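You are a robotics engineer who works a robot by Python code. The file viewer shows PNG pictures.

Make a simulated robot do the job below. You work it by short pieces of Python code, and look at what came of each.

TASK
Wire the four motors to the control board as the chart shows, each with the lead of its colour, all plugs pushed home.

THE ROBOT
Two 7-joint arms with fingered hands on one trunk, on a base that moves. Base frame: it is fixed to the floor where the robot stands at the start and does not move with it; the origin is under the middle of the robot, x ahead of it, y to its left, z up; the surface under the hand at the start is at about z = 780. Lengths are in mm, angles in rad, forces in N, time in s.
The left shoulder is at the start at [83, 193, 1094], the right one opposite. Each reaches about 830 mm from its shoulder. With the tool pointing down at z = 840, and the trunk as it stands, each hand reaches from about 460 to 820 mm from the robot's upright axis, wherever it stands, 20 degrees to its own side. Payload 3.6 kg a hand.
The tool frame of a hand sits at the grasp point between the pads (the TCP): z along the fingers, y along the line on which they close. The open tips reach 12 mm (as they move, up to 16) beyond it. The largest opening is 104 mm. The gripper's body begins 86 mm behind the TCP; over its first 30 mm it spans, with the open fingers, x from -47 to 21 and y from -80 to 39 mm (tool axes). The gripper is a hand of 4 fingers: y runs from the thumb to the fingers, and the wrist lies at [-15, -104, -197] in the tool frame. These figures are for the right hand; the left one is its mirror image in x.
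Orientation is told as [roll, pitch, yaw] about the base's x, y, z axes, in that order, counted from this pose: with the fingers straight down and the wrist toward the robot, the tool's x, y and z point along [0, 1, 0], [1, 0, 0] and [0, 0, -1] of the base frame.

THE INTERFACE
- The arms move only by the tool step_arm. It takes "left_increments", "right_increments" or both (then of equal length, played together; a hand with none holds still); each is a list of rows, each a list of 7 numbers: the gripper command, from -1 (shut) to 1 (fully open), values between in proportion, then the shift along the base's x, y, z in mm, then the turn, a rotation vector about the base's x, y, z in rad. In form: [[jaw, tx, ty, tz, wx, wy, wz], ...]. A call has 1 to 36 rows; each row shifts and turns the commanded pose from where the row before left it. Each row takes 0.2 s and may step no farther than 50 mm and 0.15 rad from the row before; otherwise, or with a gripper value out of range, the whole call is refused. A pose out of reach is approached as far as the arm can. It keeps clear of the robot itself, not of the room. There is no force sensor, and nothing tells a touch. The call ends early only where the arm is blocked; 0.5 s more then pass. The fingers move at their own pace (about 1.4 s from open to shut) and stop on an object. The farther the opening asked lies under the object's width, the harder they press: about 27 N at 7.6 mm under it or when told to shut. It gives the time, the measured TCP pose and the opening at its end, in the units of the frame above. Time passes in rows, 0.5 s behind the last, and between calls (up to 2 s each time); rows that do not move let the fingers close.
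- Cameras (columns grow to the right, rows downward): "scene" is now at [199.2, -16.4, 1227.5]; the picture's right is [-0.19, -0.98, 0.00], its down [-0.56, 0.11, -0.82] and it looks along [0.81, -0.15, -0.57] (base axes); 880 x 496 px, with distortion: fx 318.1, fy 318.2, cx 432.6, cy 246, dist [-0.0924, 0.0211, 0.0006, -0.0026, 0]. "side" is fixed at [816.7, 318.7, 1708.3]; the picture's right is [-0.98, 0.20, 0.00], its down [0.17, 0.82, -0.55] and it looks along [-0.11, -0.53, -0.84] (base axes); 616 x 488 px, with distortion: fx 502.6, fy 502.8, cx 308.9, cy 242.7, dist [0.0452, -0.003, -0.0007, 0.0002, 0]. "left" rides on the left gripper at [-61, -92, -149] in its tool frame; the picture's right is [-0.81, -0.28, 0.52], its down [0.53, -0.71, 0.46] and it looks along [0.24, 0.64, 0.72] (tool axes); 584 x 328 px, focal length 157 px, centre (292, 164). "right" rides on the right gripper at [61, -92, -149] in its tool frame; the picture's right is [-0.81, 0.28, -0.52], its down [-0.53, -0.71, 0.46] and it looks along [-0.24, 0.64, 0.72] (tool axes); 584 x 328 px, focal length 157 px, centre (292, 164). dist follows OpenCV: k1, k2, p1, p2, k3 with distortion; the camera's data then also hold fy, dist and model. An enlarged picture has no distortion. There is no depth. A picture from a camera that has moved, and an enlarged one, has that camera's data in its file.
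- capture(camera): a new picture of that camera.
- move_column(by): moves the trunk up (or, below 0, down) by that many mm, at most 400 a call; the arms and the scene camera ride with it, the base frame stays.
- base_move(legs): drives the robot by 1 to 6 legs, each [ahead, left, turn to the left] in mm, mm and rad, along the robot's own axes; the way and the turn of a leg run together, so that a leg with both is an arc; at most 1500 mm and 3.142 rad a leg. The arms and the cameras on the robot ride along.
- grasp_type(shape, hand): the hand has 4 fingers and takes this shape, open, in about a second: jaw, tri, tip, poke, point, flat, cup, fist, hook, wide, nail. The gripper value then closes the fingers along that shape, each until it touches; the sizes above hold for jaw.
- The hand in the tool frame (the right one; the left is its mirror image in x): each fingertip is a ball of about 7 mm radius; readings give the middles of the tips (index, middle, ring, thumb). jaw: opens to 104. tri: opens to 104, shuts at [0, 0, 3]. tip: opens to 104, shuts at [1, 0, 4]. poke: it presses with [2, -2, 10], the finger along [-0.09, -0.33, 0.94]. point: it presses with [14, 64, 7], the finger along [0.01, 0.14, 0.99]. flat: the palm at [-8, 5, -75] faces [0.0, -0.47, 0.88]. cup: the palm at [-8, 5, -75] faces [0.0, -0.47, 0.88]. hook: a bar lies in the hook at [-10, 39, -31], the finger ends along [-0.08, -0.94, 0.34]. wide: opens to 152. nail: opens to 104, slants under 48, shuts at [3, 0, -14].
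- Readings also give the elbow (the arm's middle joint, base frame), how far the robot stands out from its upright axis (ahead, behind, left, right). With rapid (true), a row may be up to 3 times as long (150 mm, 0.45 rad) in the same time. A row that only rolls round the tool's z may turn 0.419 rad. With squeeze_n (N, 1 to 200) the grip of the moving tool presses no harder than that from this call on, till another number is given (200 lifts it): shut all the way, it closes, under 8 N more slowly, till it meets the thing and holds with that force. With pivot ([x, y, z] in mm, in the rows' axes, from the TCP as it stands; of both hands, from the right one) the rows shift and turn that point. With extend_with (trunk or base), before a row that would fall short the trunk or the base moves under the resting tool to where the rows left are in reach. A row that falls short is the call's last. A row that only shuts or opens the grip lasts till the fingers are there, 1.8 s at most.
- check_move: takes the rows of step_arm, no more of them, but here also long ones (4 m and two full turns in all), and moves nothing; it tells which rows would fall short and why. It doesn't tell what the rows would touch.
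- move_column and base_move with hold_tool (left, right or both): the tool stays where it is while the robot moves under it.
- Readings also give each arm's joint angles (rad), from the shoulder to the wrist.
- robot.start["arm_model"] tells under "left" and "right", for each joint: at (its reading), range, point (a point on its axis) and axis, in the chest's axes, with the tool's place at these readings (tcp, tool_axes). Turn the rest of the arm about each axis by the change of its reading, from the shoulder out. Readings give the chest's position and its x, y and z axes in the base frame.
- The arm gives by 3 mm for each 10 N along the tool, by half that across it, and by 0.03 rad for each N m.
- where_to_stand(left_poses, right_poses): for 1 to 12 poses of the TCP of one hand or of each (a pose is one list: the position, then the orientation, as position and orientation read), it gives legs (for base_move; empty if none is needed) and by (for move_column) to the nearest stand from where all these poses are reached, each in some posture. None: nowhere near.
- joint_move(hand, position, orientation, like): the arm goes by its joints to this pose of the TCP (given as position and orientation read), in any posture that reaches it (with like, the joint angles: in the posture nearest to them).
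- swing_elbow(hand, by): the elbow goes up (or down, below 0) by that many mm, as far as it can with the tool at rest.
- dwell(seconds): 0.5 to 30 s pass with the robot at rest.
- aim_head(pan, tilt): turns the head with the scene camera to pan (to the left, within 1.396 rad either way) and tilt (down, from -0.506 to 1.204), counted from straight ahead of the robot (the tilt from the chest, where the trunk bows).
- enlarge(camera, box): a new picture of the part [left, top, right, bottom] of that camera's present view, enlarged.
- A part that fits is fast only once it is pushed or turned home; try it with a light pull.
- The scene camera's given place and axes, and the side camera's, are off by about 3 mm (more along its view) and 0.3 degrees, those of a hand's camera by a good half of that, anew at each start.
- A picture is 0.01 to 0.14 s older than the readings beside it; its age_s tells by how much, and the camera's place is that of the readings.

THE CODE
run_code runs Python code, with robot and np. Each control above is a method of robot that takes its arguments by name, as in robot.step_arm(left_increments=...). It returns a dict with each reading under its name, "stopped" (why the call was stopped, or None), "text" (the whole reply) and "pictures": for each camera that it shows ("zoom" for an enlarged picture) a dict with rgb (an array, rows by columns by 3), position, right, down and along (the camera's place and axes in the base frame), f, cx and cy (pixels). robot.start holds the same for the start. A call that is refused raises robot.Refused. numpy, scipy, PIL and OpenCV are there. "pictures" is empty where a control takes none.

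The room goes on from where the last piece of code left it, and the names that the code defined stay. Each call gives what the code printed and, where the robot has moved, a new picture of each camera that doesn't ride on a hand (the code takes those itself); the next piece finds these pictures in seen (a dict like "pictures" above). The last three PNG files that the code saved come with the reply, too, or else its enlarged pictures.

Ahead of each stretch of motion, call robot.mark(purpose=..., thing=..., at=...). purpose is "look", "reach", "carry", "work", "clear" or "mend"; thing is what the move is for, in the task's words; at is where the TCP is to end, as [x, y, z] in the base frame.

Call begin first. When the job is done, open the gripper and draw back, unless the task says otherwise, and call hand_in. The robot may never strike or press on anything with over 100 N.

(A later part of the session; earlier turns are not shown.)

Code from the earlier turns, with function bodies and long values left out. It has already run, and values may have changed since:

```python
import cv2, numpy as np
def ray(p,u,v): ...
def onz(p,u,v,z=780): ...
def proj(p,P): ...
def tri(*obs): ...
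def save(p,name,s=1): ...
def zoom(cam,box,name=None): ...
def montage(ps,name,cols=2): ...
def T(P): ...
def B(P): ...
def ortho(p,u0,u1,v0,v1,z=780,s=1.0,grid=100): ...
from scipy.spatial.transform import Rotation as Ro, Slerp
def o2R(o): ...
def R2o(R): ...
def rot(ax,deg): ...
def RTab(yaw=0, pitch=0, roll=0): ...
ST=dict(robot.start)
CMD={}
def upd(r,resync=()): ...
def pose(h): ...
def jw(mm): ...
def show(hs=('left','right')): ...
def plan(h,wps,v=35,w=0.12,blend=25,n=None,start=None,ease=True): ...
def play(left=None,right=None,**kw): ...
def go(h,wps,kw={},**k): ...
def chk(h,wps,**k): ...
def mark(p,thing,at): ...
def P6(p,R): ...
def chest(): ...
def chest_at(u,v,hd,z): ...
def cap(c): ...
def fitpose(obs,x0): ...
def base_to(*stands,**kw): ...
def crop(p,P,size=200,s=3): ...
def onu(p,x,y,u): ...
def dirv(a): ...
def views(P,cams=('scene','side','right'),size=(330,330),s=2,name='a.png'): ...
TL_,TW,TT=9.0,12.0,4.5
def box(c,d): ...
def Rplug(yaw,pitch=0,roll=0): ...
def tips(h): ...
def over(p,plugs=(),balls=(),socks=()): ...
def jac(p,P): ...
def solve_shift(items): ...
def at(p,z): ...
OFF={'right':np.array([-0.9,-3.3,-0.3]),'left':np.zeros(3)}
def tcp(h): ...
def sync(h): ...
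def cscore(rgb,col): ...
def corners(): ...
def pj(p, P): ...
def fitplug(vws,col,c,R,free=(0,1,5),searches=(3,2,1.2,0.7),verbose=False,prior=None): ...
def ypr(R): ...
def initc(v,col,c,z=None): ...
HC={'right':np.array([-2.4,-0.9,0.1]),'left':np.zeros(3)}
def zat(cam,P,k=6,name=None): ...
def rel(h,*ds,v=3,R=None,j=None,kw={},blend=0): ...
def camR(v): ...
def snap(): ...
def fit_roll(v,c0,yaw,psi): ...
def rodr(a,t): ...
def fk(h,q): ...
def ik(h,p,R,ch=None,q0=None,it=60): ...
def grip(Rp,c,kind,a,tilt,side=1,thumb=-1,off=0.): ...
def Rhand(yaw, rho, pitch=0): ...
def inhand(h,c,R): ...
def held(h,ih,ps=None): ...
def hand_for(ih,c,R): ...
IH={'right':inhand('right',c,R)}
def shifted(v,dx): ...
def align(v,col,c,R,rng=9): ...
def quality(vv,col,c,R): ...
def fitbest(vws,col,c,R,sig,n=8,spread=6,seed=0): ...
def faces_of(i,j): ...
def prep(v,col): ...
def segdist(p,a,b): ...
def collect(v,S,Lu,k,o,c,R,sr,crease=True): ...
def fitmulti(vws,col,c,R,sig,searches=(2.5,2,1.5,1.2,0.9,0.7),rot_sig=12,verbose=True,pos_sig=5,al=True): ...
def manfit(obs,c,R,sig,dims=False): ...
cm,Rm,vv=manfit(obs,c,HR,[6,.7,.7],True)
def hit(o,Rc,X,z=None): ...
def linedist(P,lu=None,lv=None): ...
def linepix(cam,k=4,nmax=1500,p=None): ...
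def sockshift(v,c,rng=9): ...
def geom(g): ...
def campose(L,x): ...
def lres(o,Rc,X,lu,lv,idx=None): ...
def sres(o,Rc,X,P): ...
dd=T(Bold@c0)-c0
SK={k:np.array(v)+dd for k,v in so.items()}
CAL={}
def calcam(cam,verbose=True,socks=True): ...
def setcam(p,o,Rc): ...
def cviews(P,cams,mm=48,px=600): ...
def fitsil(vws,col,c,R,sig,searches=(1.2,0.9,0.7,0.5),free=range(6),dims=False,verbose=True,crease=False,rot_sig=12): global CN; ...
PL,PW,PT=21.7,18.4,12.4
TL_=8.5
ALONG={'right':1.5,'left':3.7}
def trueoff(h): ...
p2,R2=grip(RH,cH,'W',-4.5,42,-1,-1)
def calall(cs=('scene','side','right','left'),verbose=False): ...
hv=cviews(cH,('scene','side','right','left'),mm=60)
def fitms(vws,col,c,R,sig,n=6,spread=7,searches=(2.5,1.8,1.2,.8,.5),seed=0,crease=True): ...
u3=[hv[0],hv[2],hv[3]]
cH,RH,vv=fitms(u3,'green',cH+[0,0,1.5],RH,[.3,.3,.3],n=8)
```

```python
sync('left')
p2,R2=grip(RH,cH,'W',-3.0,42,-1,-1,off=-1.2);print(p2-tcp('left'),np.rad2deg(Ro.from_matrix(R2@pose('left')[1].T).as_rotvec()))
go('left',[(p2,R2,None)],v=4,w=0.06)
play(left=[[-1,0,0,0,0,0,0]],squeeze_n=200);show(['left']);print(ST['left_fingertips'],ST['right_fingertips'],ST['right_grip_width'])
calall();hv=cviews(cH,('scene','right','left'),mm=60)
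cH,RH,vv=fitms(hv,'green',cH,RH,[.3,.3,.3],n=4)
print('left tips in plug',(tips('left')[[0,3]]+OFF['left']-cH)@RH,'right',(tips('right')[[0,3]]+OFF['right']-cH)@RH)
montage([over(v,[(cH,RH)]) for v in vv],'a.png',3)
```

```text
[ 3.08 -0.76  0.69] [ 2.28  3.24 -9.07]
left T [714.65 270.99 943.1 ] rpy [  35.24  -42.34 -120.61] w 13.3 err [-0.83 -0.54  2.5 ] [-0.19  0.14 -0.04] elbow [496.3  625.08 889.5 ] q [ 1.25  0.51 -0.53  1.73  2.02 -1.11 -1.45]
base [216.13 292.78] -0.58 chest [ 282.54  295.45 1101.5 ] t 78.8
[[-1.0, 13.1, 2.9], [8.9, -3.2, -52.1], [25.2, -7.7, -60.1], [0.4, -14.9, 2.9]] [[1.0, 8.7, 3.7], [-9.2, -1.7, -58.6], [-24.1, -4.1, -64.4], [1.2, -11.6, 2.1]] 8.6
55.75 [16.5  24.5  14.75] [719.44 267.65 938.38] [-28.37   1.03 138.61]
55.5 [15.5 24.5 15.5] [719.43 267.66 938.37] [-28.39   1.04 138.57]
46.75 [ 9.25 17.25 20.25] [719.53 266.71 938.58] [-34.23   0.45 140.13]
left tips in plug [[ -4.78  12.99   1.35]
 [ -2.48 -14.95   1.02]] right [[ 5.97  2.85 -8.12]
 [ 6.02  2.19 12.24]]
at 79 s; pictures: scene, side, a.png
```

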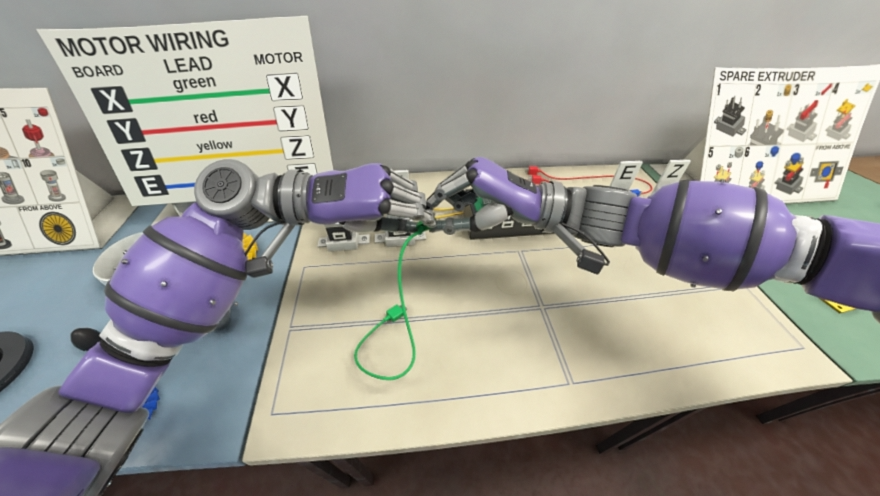

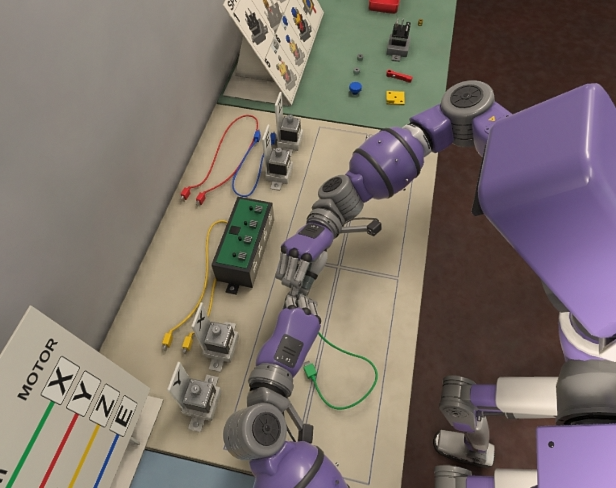

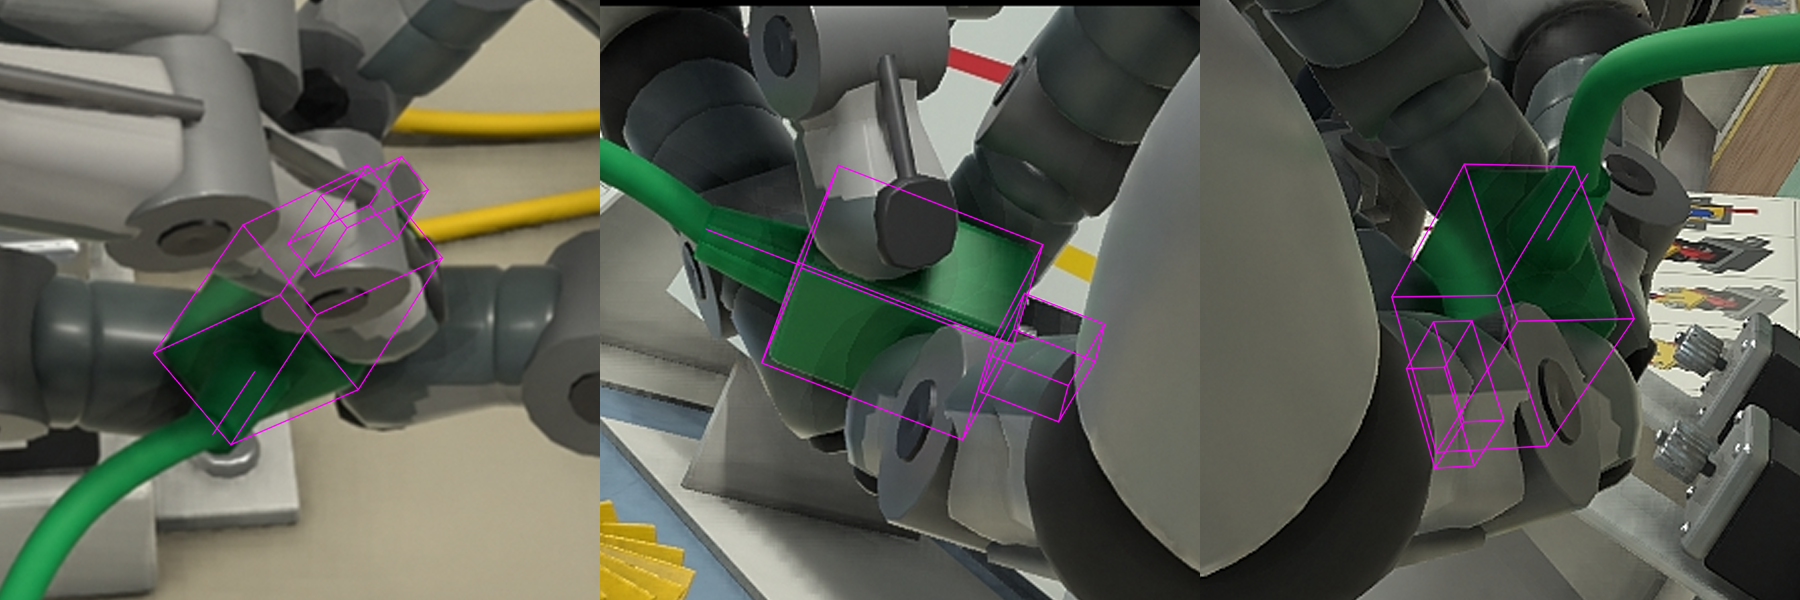

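```python
IH['left']=inhand('left',cH-OFF['left'],RH)
def plugpose(h):
    c,R=held(h,IH[h]);return c+OFF[h],R
def flatR(R):
    """level plug pose pointing along +u, on the side nearest to R"""
    return np.eye(3) if R[2,2]>0 else rot([1,0,0],180)
def pre(s,gap): return SK[s]-np.array([gap+TL_+PL/2,0,0])
sync('left');sync('right')
OBS=(np.array([755,-60,870.]),RTab(15,-45))
mark('clear','green lead',OBS[0])
play(right=[[jw(21),0,0,0,0,0,0]])
zr=T(pose('right')[1][:,2]);pl,Rl=hand_for(IH['left'],pre('bX',16),flatR(RH));print(pl,ik('left',pl,Rl),ik('right',*OBS))
wr=[(tcp('right')-45*zr,None,None),(OBS[0],OBS[1],None)]
chk('right',wr);chk('left',[(pl+[-25,10,25],Rl,None),(pl,Rl,None)])
go('right',[wr[0]],v=15);show(['right']);print(ST['left_fingertips'],ST['left_grip_width'])
calall();hv=cviews(cH,('scene','right','left'),mm=60)
cH,RH,vv=fitms(hv,'green',cH,RH,[.3,.3,.3],n=4)
montage([over(v,[(cH,RH)]) for v in vv],'a.png',3)
```

```text
[799.4  143.77 816.94] {'q': array([ 1.65,  0.17, -1.24,  1.51,  0.83, -0.91, -0.55]), 'err': 0.0, 'marg': 0.58, 'elbow': array([579.19, 513.53, 949.94]), 'wrist': array([704.53, 255.11, 986.19])} {'q': array([ 1.3 ,  1.6 , -1.27,  1.98,  1.81,  0.41, -0.4 ]), 'err': 0.0, 'marg': 0.53, 'elbow': array([ 316.  , -209.98, 1081.56]), 'wrist': array([ 552.83, -129.77,  935.62])}
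every row is in reach
right fingertips at the last pose, as now bent (base frame): [[681.0, -365.0, 881.0], [628.0, -365.0, 904.0], [619.0, -380.0, 907.0], [656.0, -361.0, 857.0]]
left hand would fall short: row 3 (row 3: the arm would meet the other arm; short by 56.0 mm and 0.157 rad; the last pose is in reach with the trunk moved by -100.0 mm; with extend_with the robot looks for a place from which the rows are in reach)
left fingertips at the last pose, as now bent (base frame): [[784.0, -206.0, 817.0], [766.0, -180.0, 873.0], [777.0, -182.0, 888.0], [796.0, -183.0, 817.0]]
right T [721.26 222.23 968.  ] rpy [ 19.77 -54.89  59.01] w 17.9 err [ 1.63 -0.01  2.71] [0. 0. 0.] elbow [ 460.04 -165.13 1062.7 ] q [ 1.98  1.11 -1.69  1.83  0.31  0.63  1.25]
base [216.13 292.78] -0.58 chest [ 282.54  295.45 1101.5 ] t 81.8
[[-1.0, 13.1, 2.9], [8.2, -1.9, -59.3], [24.3, -3.7, -65.5], [0.3, -13.7, 2.8]] 13.3
84.25 [17.25 43.75 23.25] [719.84 267.78 939.12] [-28.98  -1.34 143.2 ]
84.25 [17.25 43.75 23.25] [719.84 267.78 939.12] [-29.01  -1.35 143.25]
84.25 [17.25 43.75 23.25] [719.84 267.78 939.12] [-28.97  -1.34 143.2 ]
at 82 s; pictures: scene, side, a.png
```

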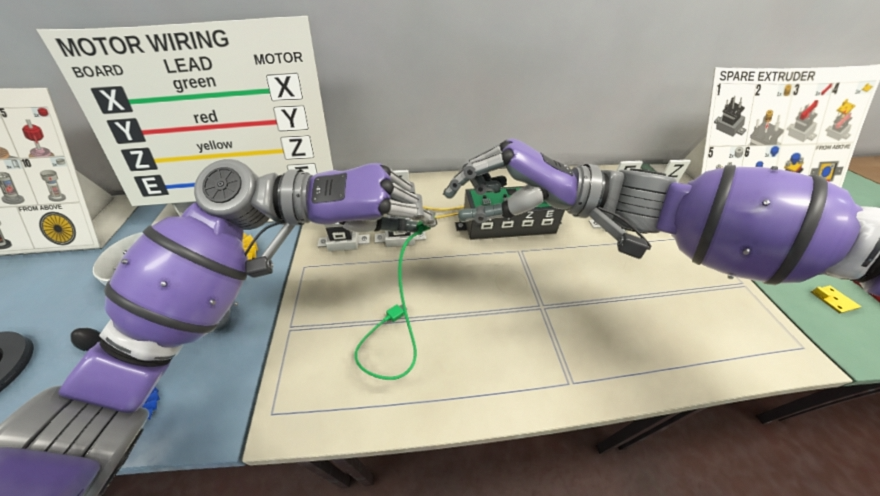

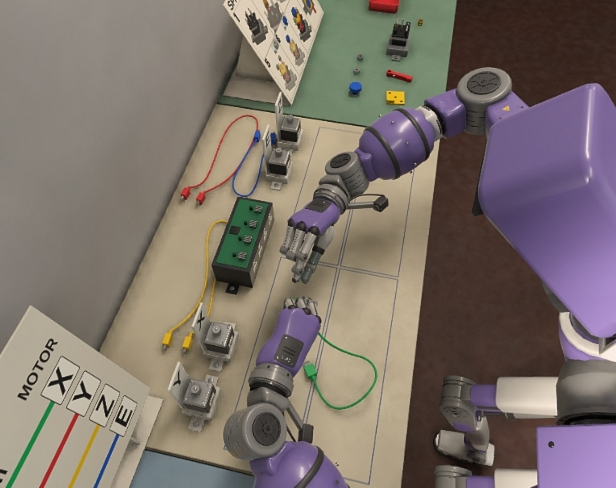

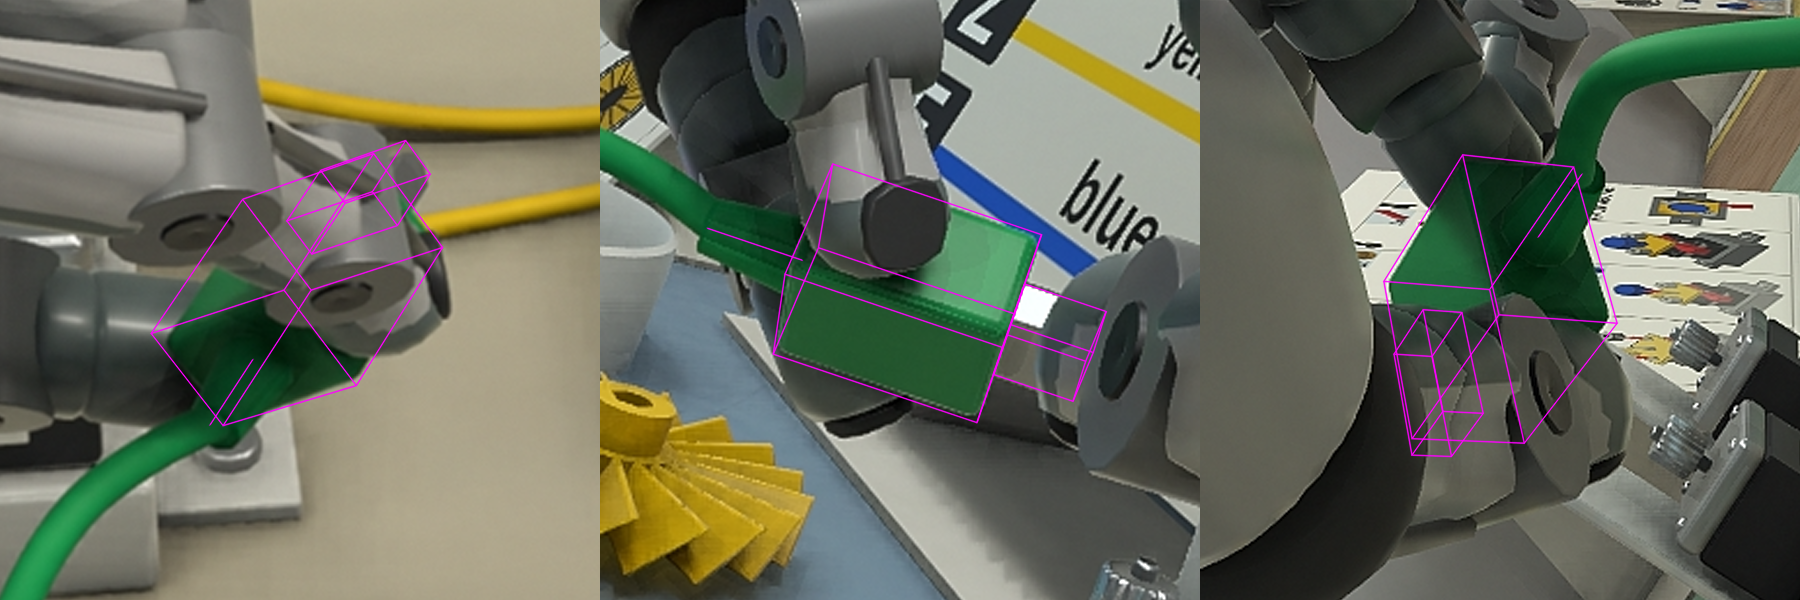

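```python
sync('left');sync('right')
pl,Rl=hand_for(IH['left'],pre('bX',16),rot([1,0,0],180))
mark('carry','green lead',pl)
rr=plan('right',[(OBS[0],OBS[1],None)],v=32,w=0.12)
ll=[[-1,0,0,0,0,0,0]]*2+plan('left',[(pl+[-22,10,22],Rl,None),(pl,Rl,None)],v=22,w=0.1)
play(left=ll,right=rr);show();print(ST['left_fingertips'])
calall(verbose=True)
c,R=plugpose('left');print(c,ypr(R))
hv=cviews(c+[12,0,0],('scene','side','right','left'),mm=70)
montage([over(v,[(c,R)],socks=[SK['bX']]) for v in hv],'a.png',2)
```

```text
left T [798.8  144.97 820.  ] rpy [ 34.09  -1.03 -92.48] w 12.9 err [-0.6   1.2   3.06] [-0.06  0.44 -0.14] elbow [566.78 502.91 925.5 ] q [ 1.55  0.13 -1.09  1.51  0.78 -1.   -0.65]
right T [758.15 -60.36 867.4 ] rpy [  0.46 -45.03  14.84] w 17.9 err [ 3.15 -0.36 -2.6 ] [0.32 0.05 0.16] elbow [ 318.35 -210.6  1079.3 ] q [ 1.48  1.58 -1.45  1.97  1.79  0.4  -0.39]
base [216.13 292.78] -0.58 chest [ 282.63  295.49 1101.2 ] t 85.4
[[-1.0, 13.1, 2.9], [8.2, -1.9, -59.3], [24.3, -3.7, -65.5], [0.3, -13.7, 2.8]]
scene d [-0.1   0.15  0.06  0.01  0.02 -0.  ] shift [-2.18  4.02  4.63] n 2691 [('bE', 0.2), ('mE', 0.26)]
right d [-1.1  -4.06 -1.86  0.04 -0.06  0.13] shift [-0.14  2.7   1.44] n 1168 [('bX', 0.06), ('bY', 0.1), ('bZ', 0.12), ('bE', 0.29), ('mE', 0.19), ('mZ', 0.15)]
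left d [ 0.27 -0.28  0.18  0.02 -0.07  0.13] shift [ 1.35 -1.94 -4.21] n 1556 [('mE', 0.2), ('mZ', 0.13)]
[803.05 145.34 816.03] [ -0.14   0.44 179.93]
at 85 s; pictures: scene, side, a.png
```

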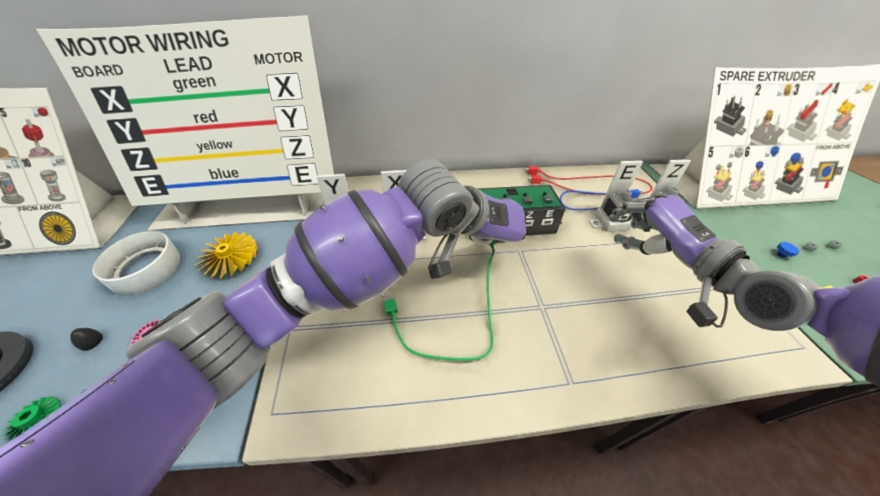

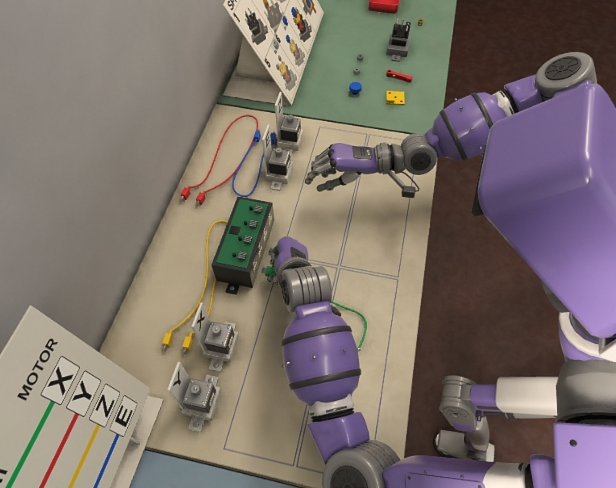

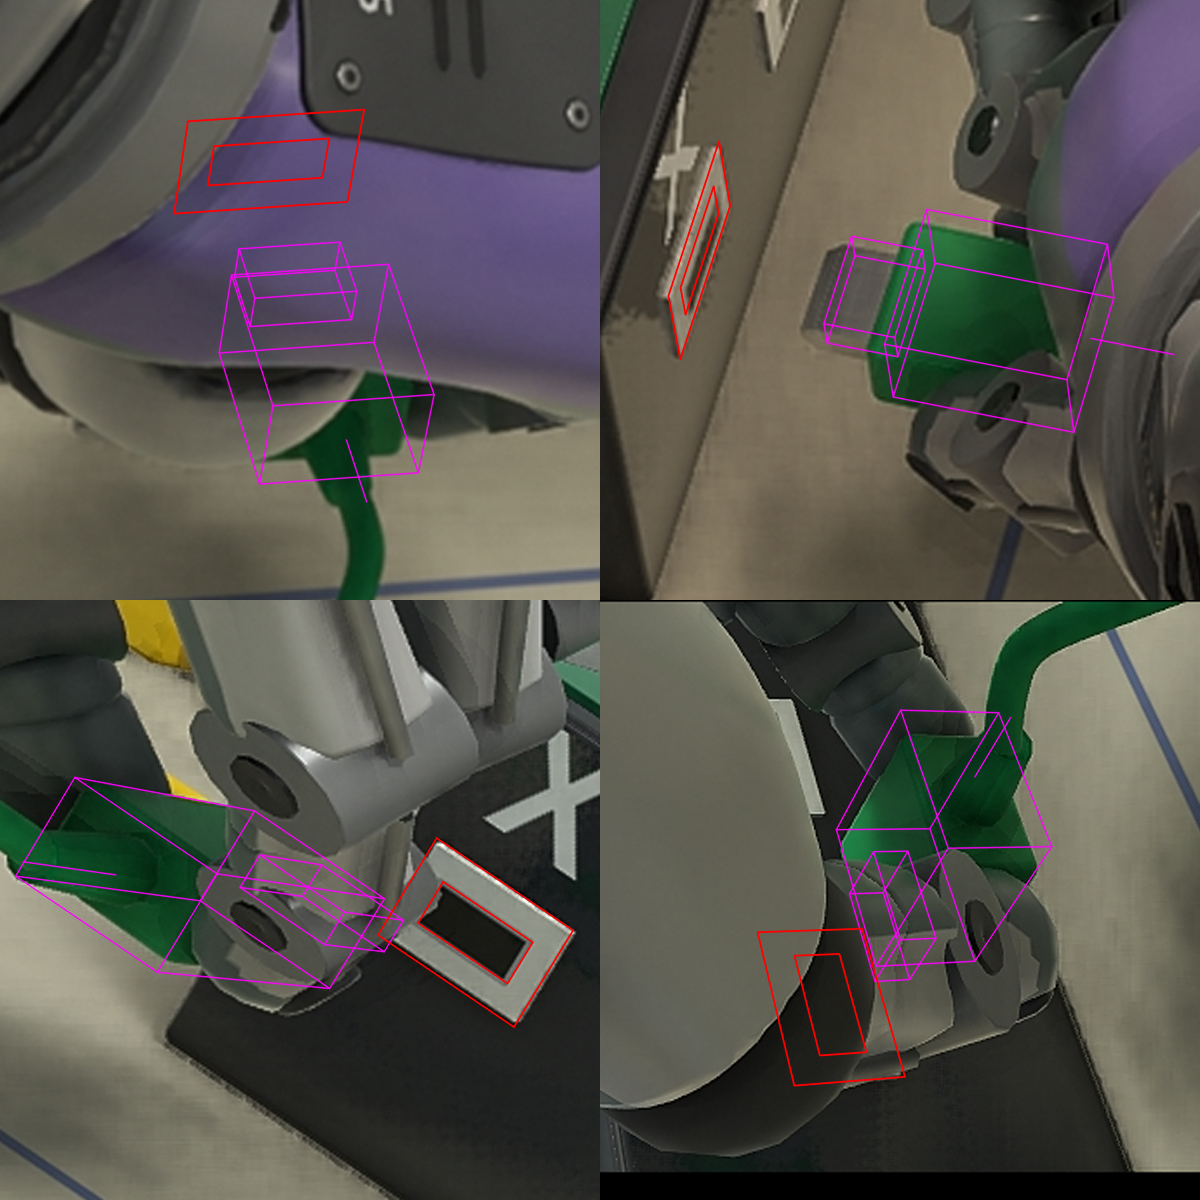

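```python
hv=cviews(c+[5,0,0],('scene','side','right','left'),mm=56)
cP,RP,vv=fitms(hv,'green',c+[2.2,1.3,0],R,[.2,.2,.2,.2],n=6,spread=4)
def report(c,R,s):
    tip=c+R[:,0]*(PL/2+TL_);e=ypr(R@flatR(R).T);print('tip - socket',tip-SK[s],'yaw,pitch,roll',e);return tip-SK[s],e
report(cP,RP,'bX')
montage([over(v,[(cP,RP)],socks=[SK['bX']]) for v in vv],'a.png',2)
```

```text
70.0 [-0.25 34.25 22.75 13.25] [804.99 146.5  815.89] [ -1.15   1.56 177.76]
69.5 [-1.   34.75 23.25 12.5 ] [804.99 146.5  815.89] [ -1.21   1.75 177.85]
69.25 [-1.   34.25 22.75 13.25] [804.98 146.51 815.89] [ -1.18   1.61 177.75]
tip - socket [-15.48   2.53  -0.19] yaw,pitch,roll [-1.15  1.56 -2.24]
at 85 s; pictures: a.png
```

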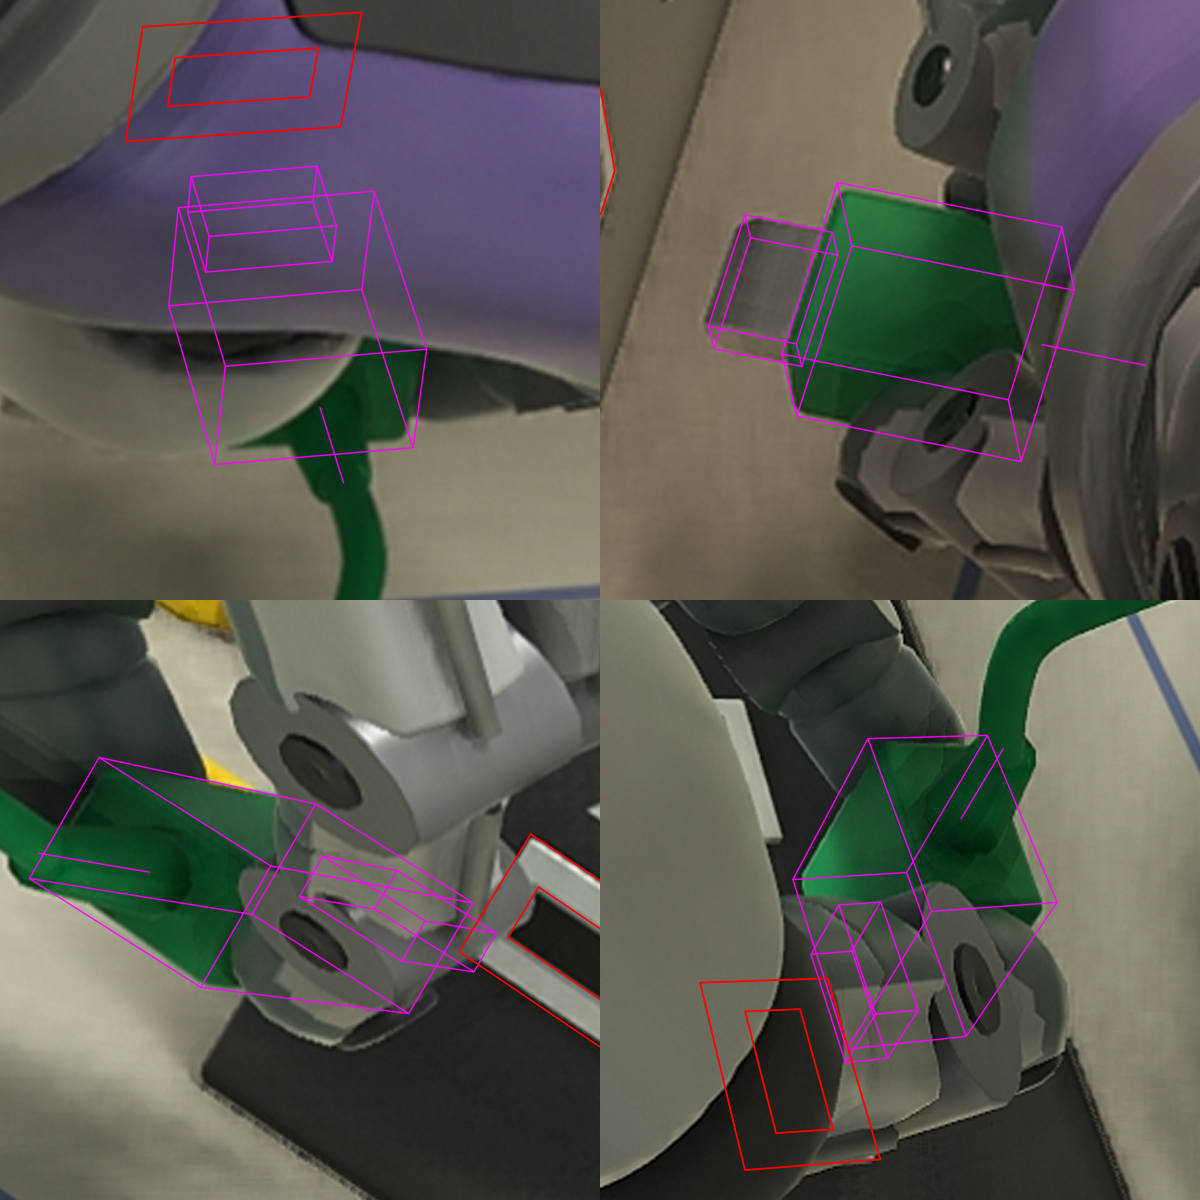

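```python
def setheld(h,c,R): IH[h]=inhand(h,c-OFF[h],R);sync(h)
def moveplug(h,s,gap,v=6,dv=0,dz=0,Rt=None):
    c,R=plugpose(h) if False else held(h,IH[h],CMD[h])
    p,Rh=hand_for(IH[h],pre(s,gap)+[0,dv,dz],flatR(R) if Rt is None else Rt)
    return go(h,[(p,Rh,None)],v=v,w=0.04)
def look(h,s,col,cs=('side','right','left'),n=4,spread=3,name='a.png',guess=None):
    calall([c_ for c_ in cs]);c,R=plugpose(h) if guess is None else guess
    hv=cviews(c+[6,0,0],cs,mm=56)
    c,R,vv=fitms(hv,col,c,R,[.2]*len(cs),n=n,spread=spread,searches=(1.8,1.4,1.0,.8,.5));report(c,R,s)
    montage([over(v,[(c,R)],socks=[SK[s]]) for v in vv]+[v['rgb'] for v in vv],name,len(cs));return c,R
setheld('left',cP,RP)
mark('work','green lead',pre('bX',-8.5))
moveplug('left','bX',3);show(['left'])
cP,RP=look('left','bX','green')
```

```text
left T [812.05 142.03 819.7 ] rpy [ 35.81   1.6  -91.39] w 12.9 err [ 1.6  -0.4   2.81] [ 0.36 -0.23 -0.04] elbow [570.15 490.72 932.2 ] q [ 1.57  0.1  -1.11  1.46  0.74 -1.01 -0.65]
base [216.13 292.78] -0.58 chest [ 282.58  295.36 1101.2 ] t 86.5
79.5 [37.5  27.75 14.25] [818.12 144.58 816.11] [  -0.11   -2.77 -178.87]
79.25 [37.5  27.5  14.25] [818.12 144.58 816.11] [  -0.11   -2.78 -178.99]
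78.75 [37.5  27.   14.25] [818.12 144.58 816.11] [  -0.12   -2.77 -178.97]
tip - socket [-2.36  0.95  1.5 ] yaw,pitch,roll [-0.11 -2.77  1.13]
at 87 s; pictures: scene, side, a.png
```

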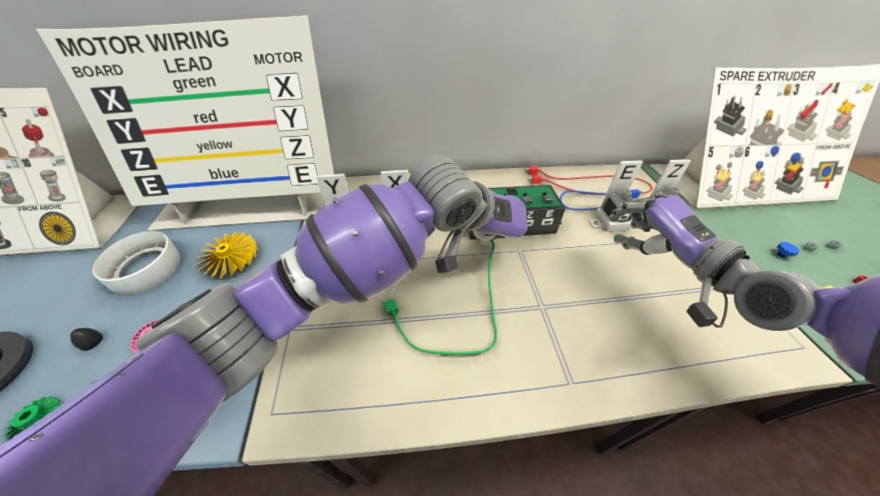

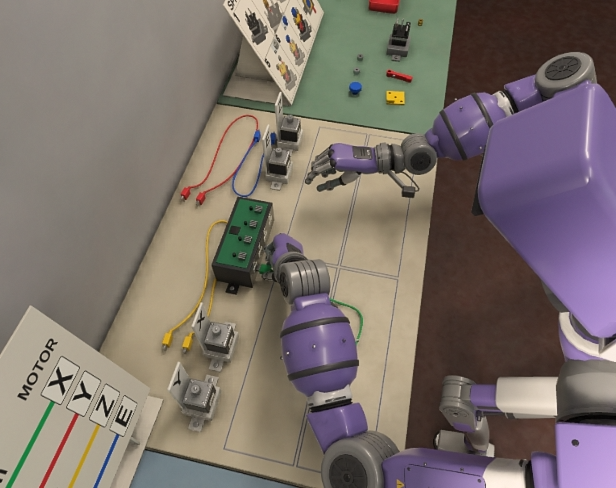

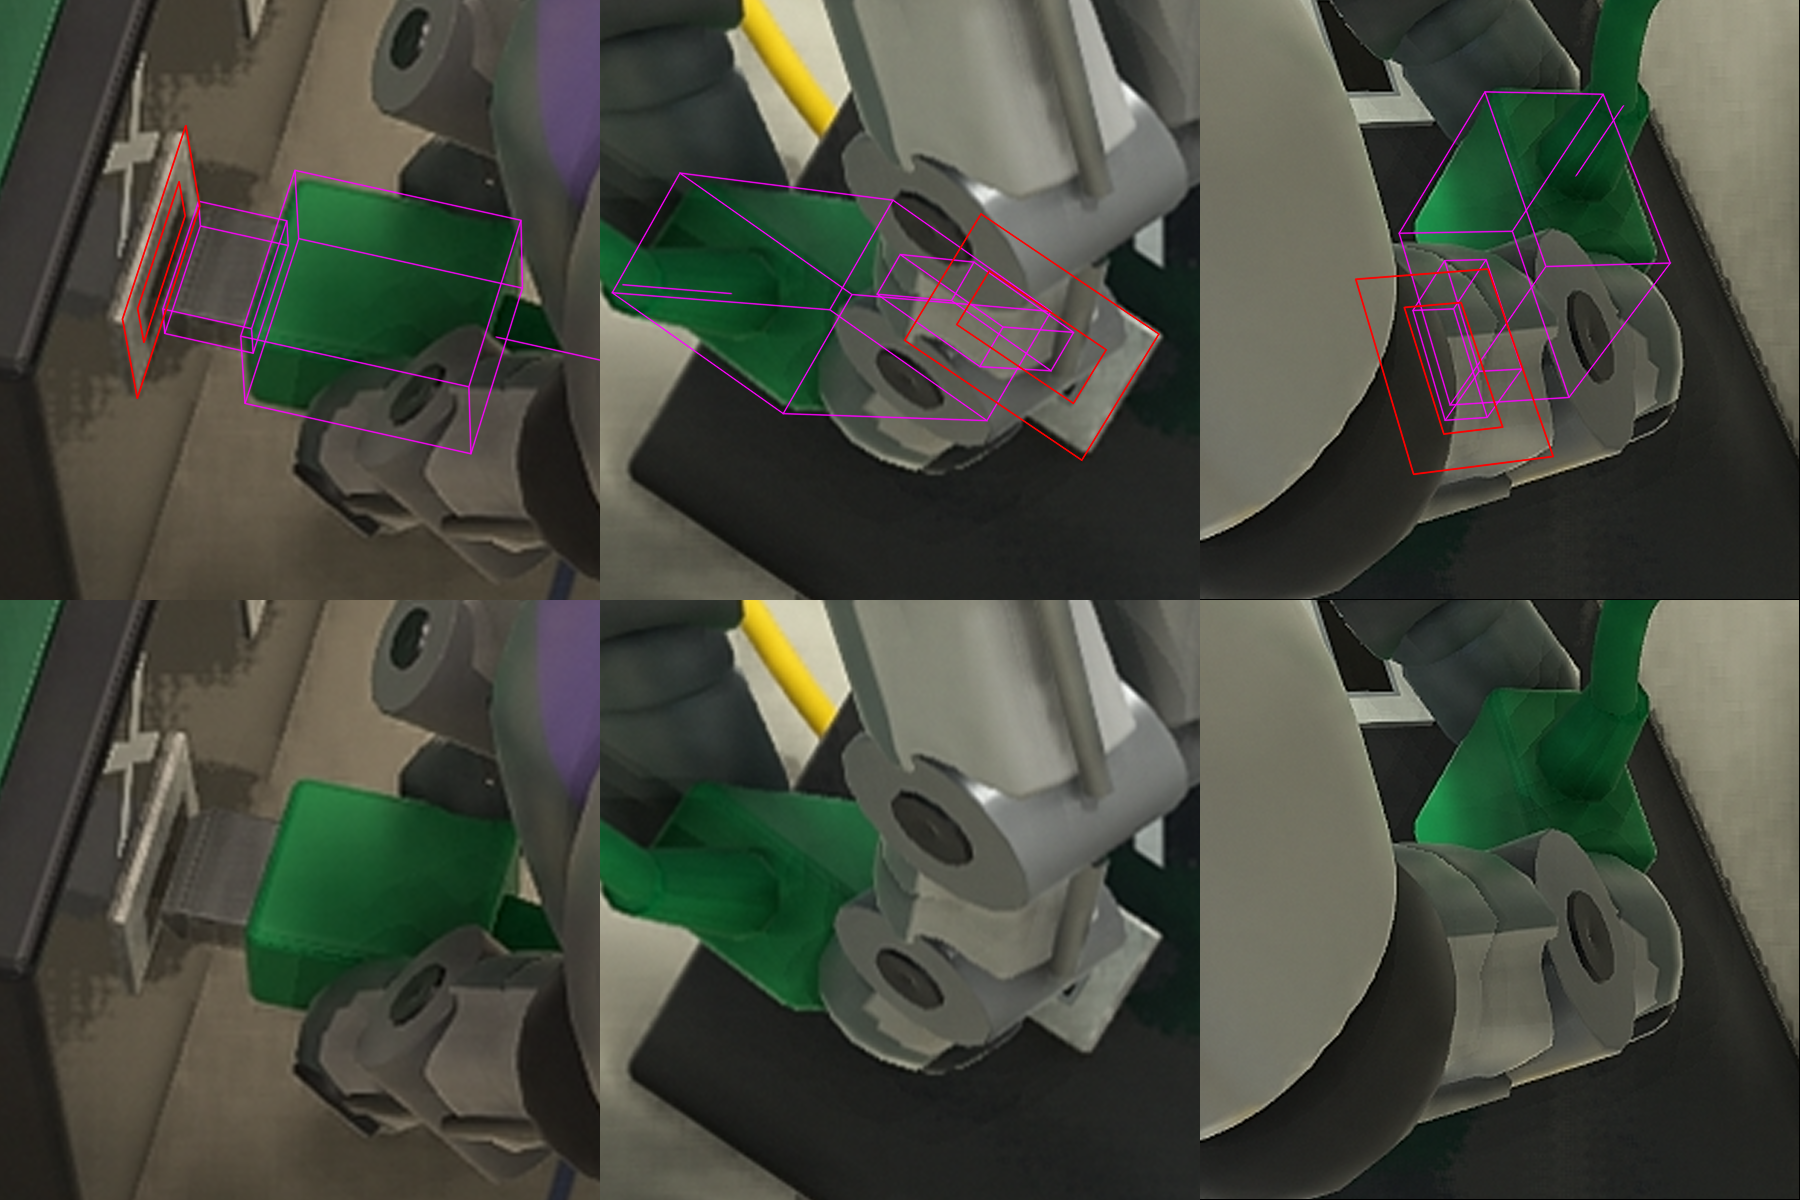

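```python
PL,PW,PT=21.6,18.15,12.15;CN=corners()
PLUG=box([0,0,0],[PL,PW,PT])+box([PL/2+TL_/2,0,0],[TL_,TW,TT])+[(np.array([-PL/2,0,0]),np.array([-PL/2-10,0,0]))]
setheld('left',cP+[0,0,-0.1],Rplug(-0.1,-1.4,180.5))
moveplug('left','bX',1.5,v=2);moveplug('left','bX',-5,v=2);show(['left']);print(ST['left_fingertips'])
cP,RP=look('left','bX','green')
```

```text
left T [815.52 138.21 819.4 ] rpy [ 34.61   0.97 -91.56] w 13.1 err [-4.49 -5.09  1.99] [-0.1  -0.18 -0.24] elbow [573.69 484.53 932.4 ] q [ 1.58  0.08 -1.1   1.41  0.78 -1.   -0.67]
base [216.09 292.87] -0.58 chest [ 281.73  295.53 1101.3 ] t 88.6
[[-1.0, 13.1, 2.9], [8.2, -1.9, -59.3], [24.3, -3.7, -65.5], [-1.1, -14.1, 3.1]]
91.0 [35.75 27.25 28.  ] [819.68 140.55 815.28] [   1.81   -1.61 -178.3 ]
90.5 [34.75 27.75 28.  ] [819.71 140.54 815.27] [   1.85   -1.79 -178.34]
90.0 [35.5 27.  27.5] [819.77 140.49 815.25] [   1.99   -1.76 -178.13]
tip - socket [-0.84 -2.43  0.27] yaw,pitch,roll [ 1.81 -1.61  1.7 ]
at 89 s; pictures: scene, side, a.png
```

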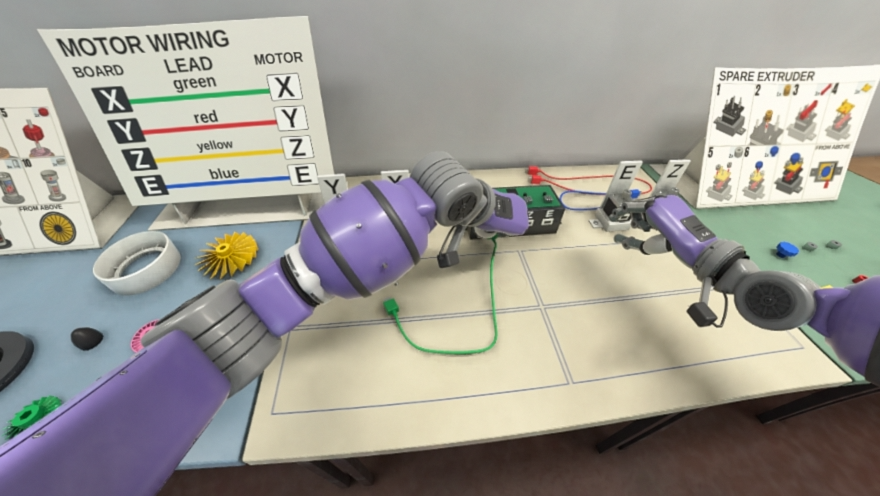

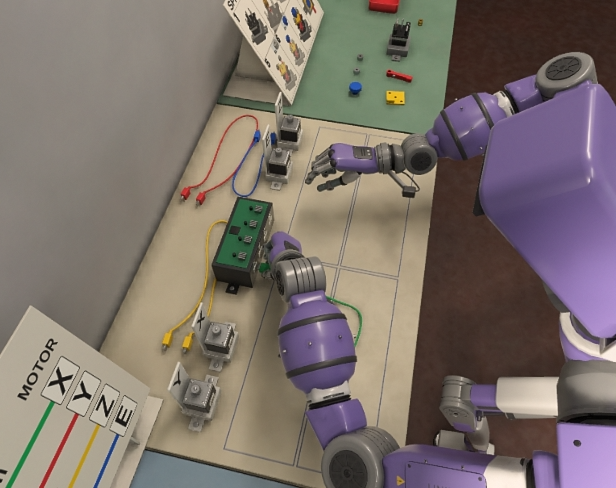

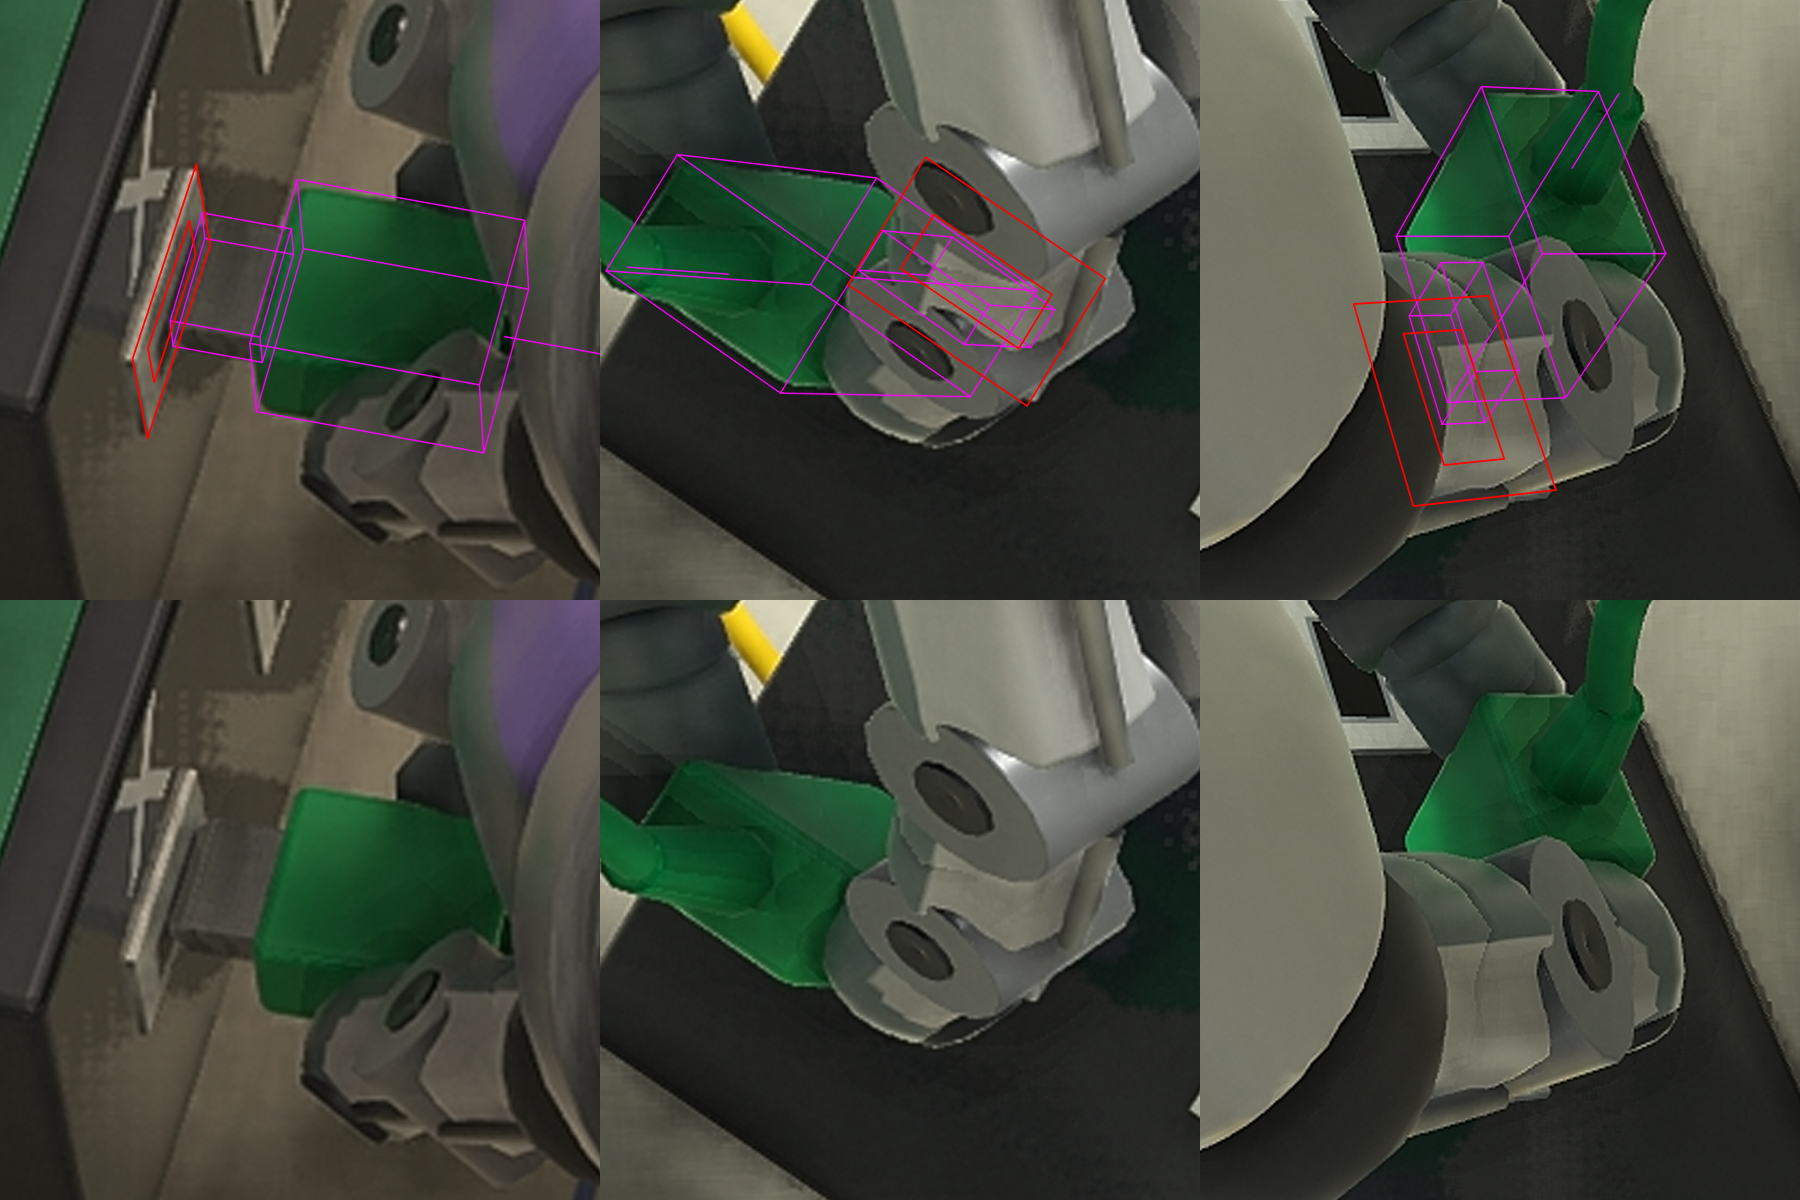

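```python
mark('mend','green lead',pre('bX',2))
rel('left',[-7,0,0],v=3);show(['left'])
cP,RP=look('left','bX','green',guess=(cP+[-1,1.5,0],RP))
```

```text
left T [811.33 139.74 819.5 ] rpy [ 34.84   0.97 -91.39] w 13.0 err [-1.68 -3.57  2.09] [-0.11 -0.41 -0.07] elbow [569.88 489.62 931.6 ] q [ 1.58  0.09 -1.1   1.44  0.76 -1.01 -0.66]
base [216.22 292.82] -0.58 chest [ 282.72  295.53 1101.2 ] t 89.7
80.75 [33.75 24.75 22.25] [818.23 142.32 815.79] [   0.26   -2.49 -178.71]
80.75 [33.75 24.75 22.25] [818.22 142.32 815.79] [   0.29   -2.5  -178.7 ]
80.75 [33.75 24.75 22.25] [818.23 142.32 815.79] [   0.28   -2.5  -178.71]
tip - socket [-2.3  -1.19  1.07] yaw,pitch,roll [ 0.26 -2.49  1.29]
at 90 s; pictures: scene, side, a.png
```

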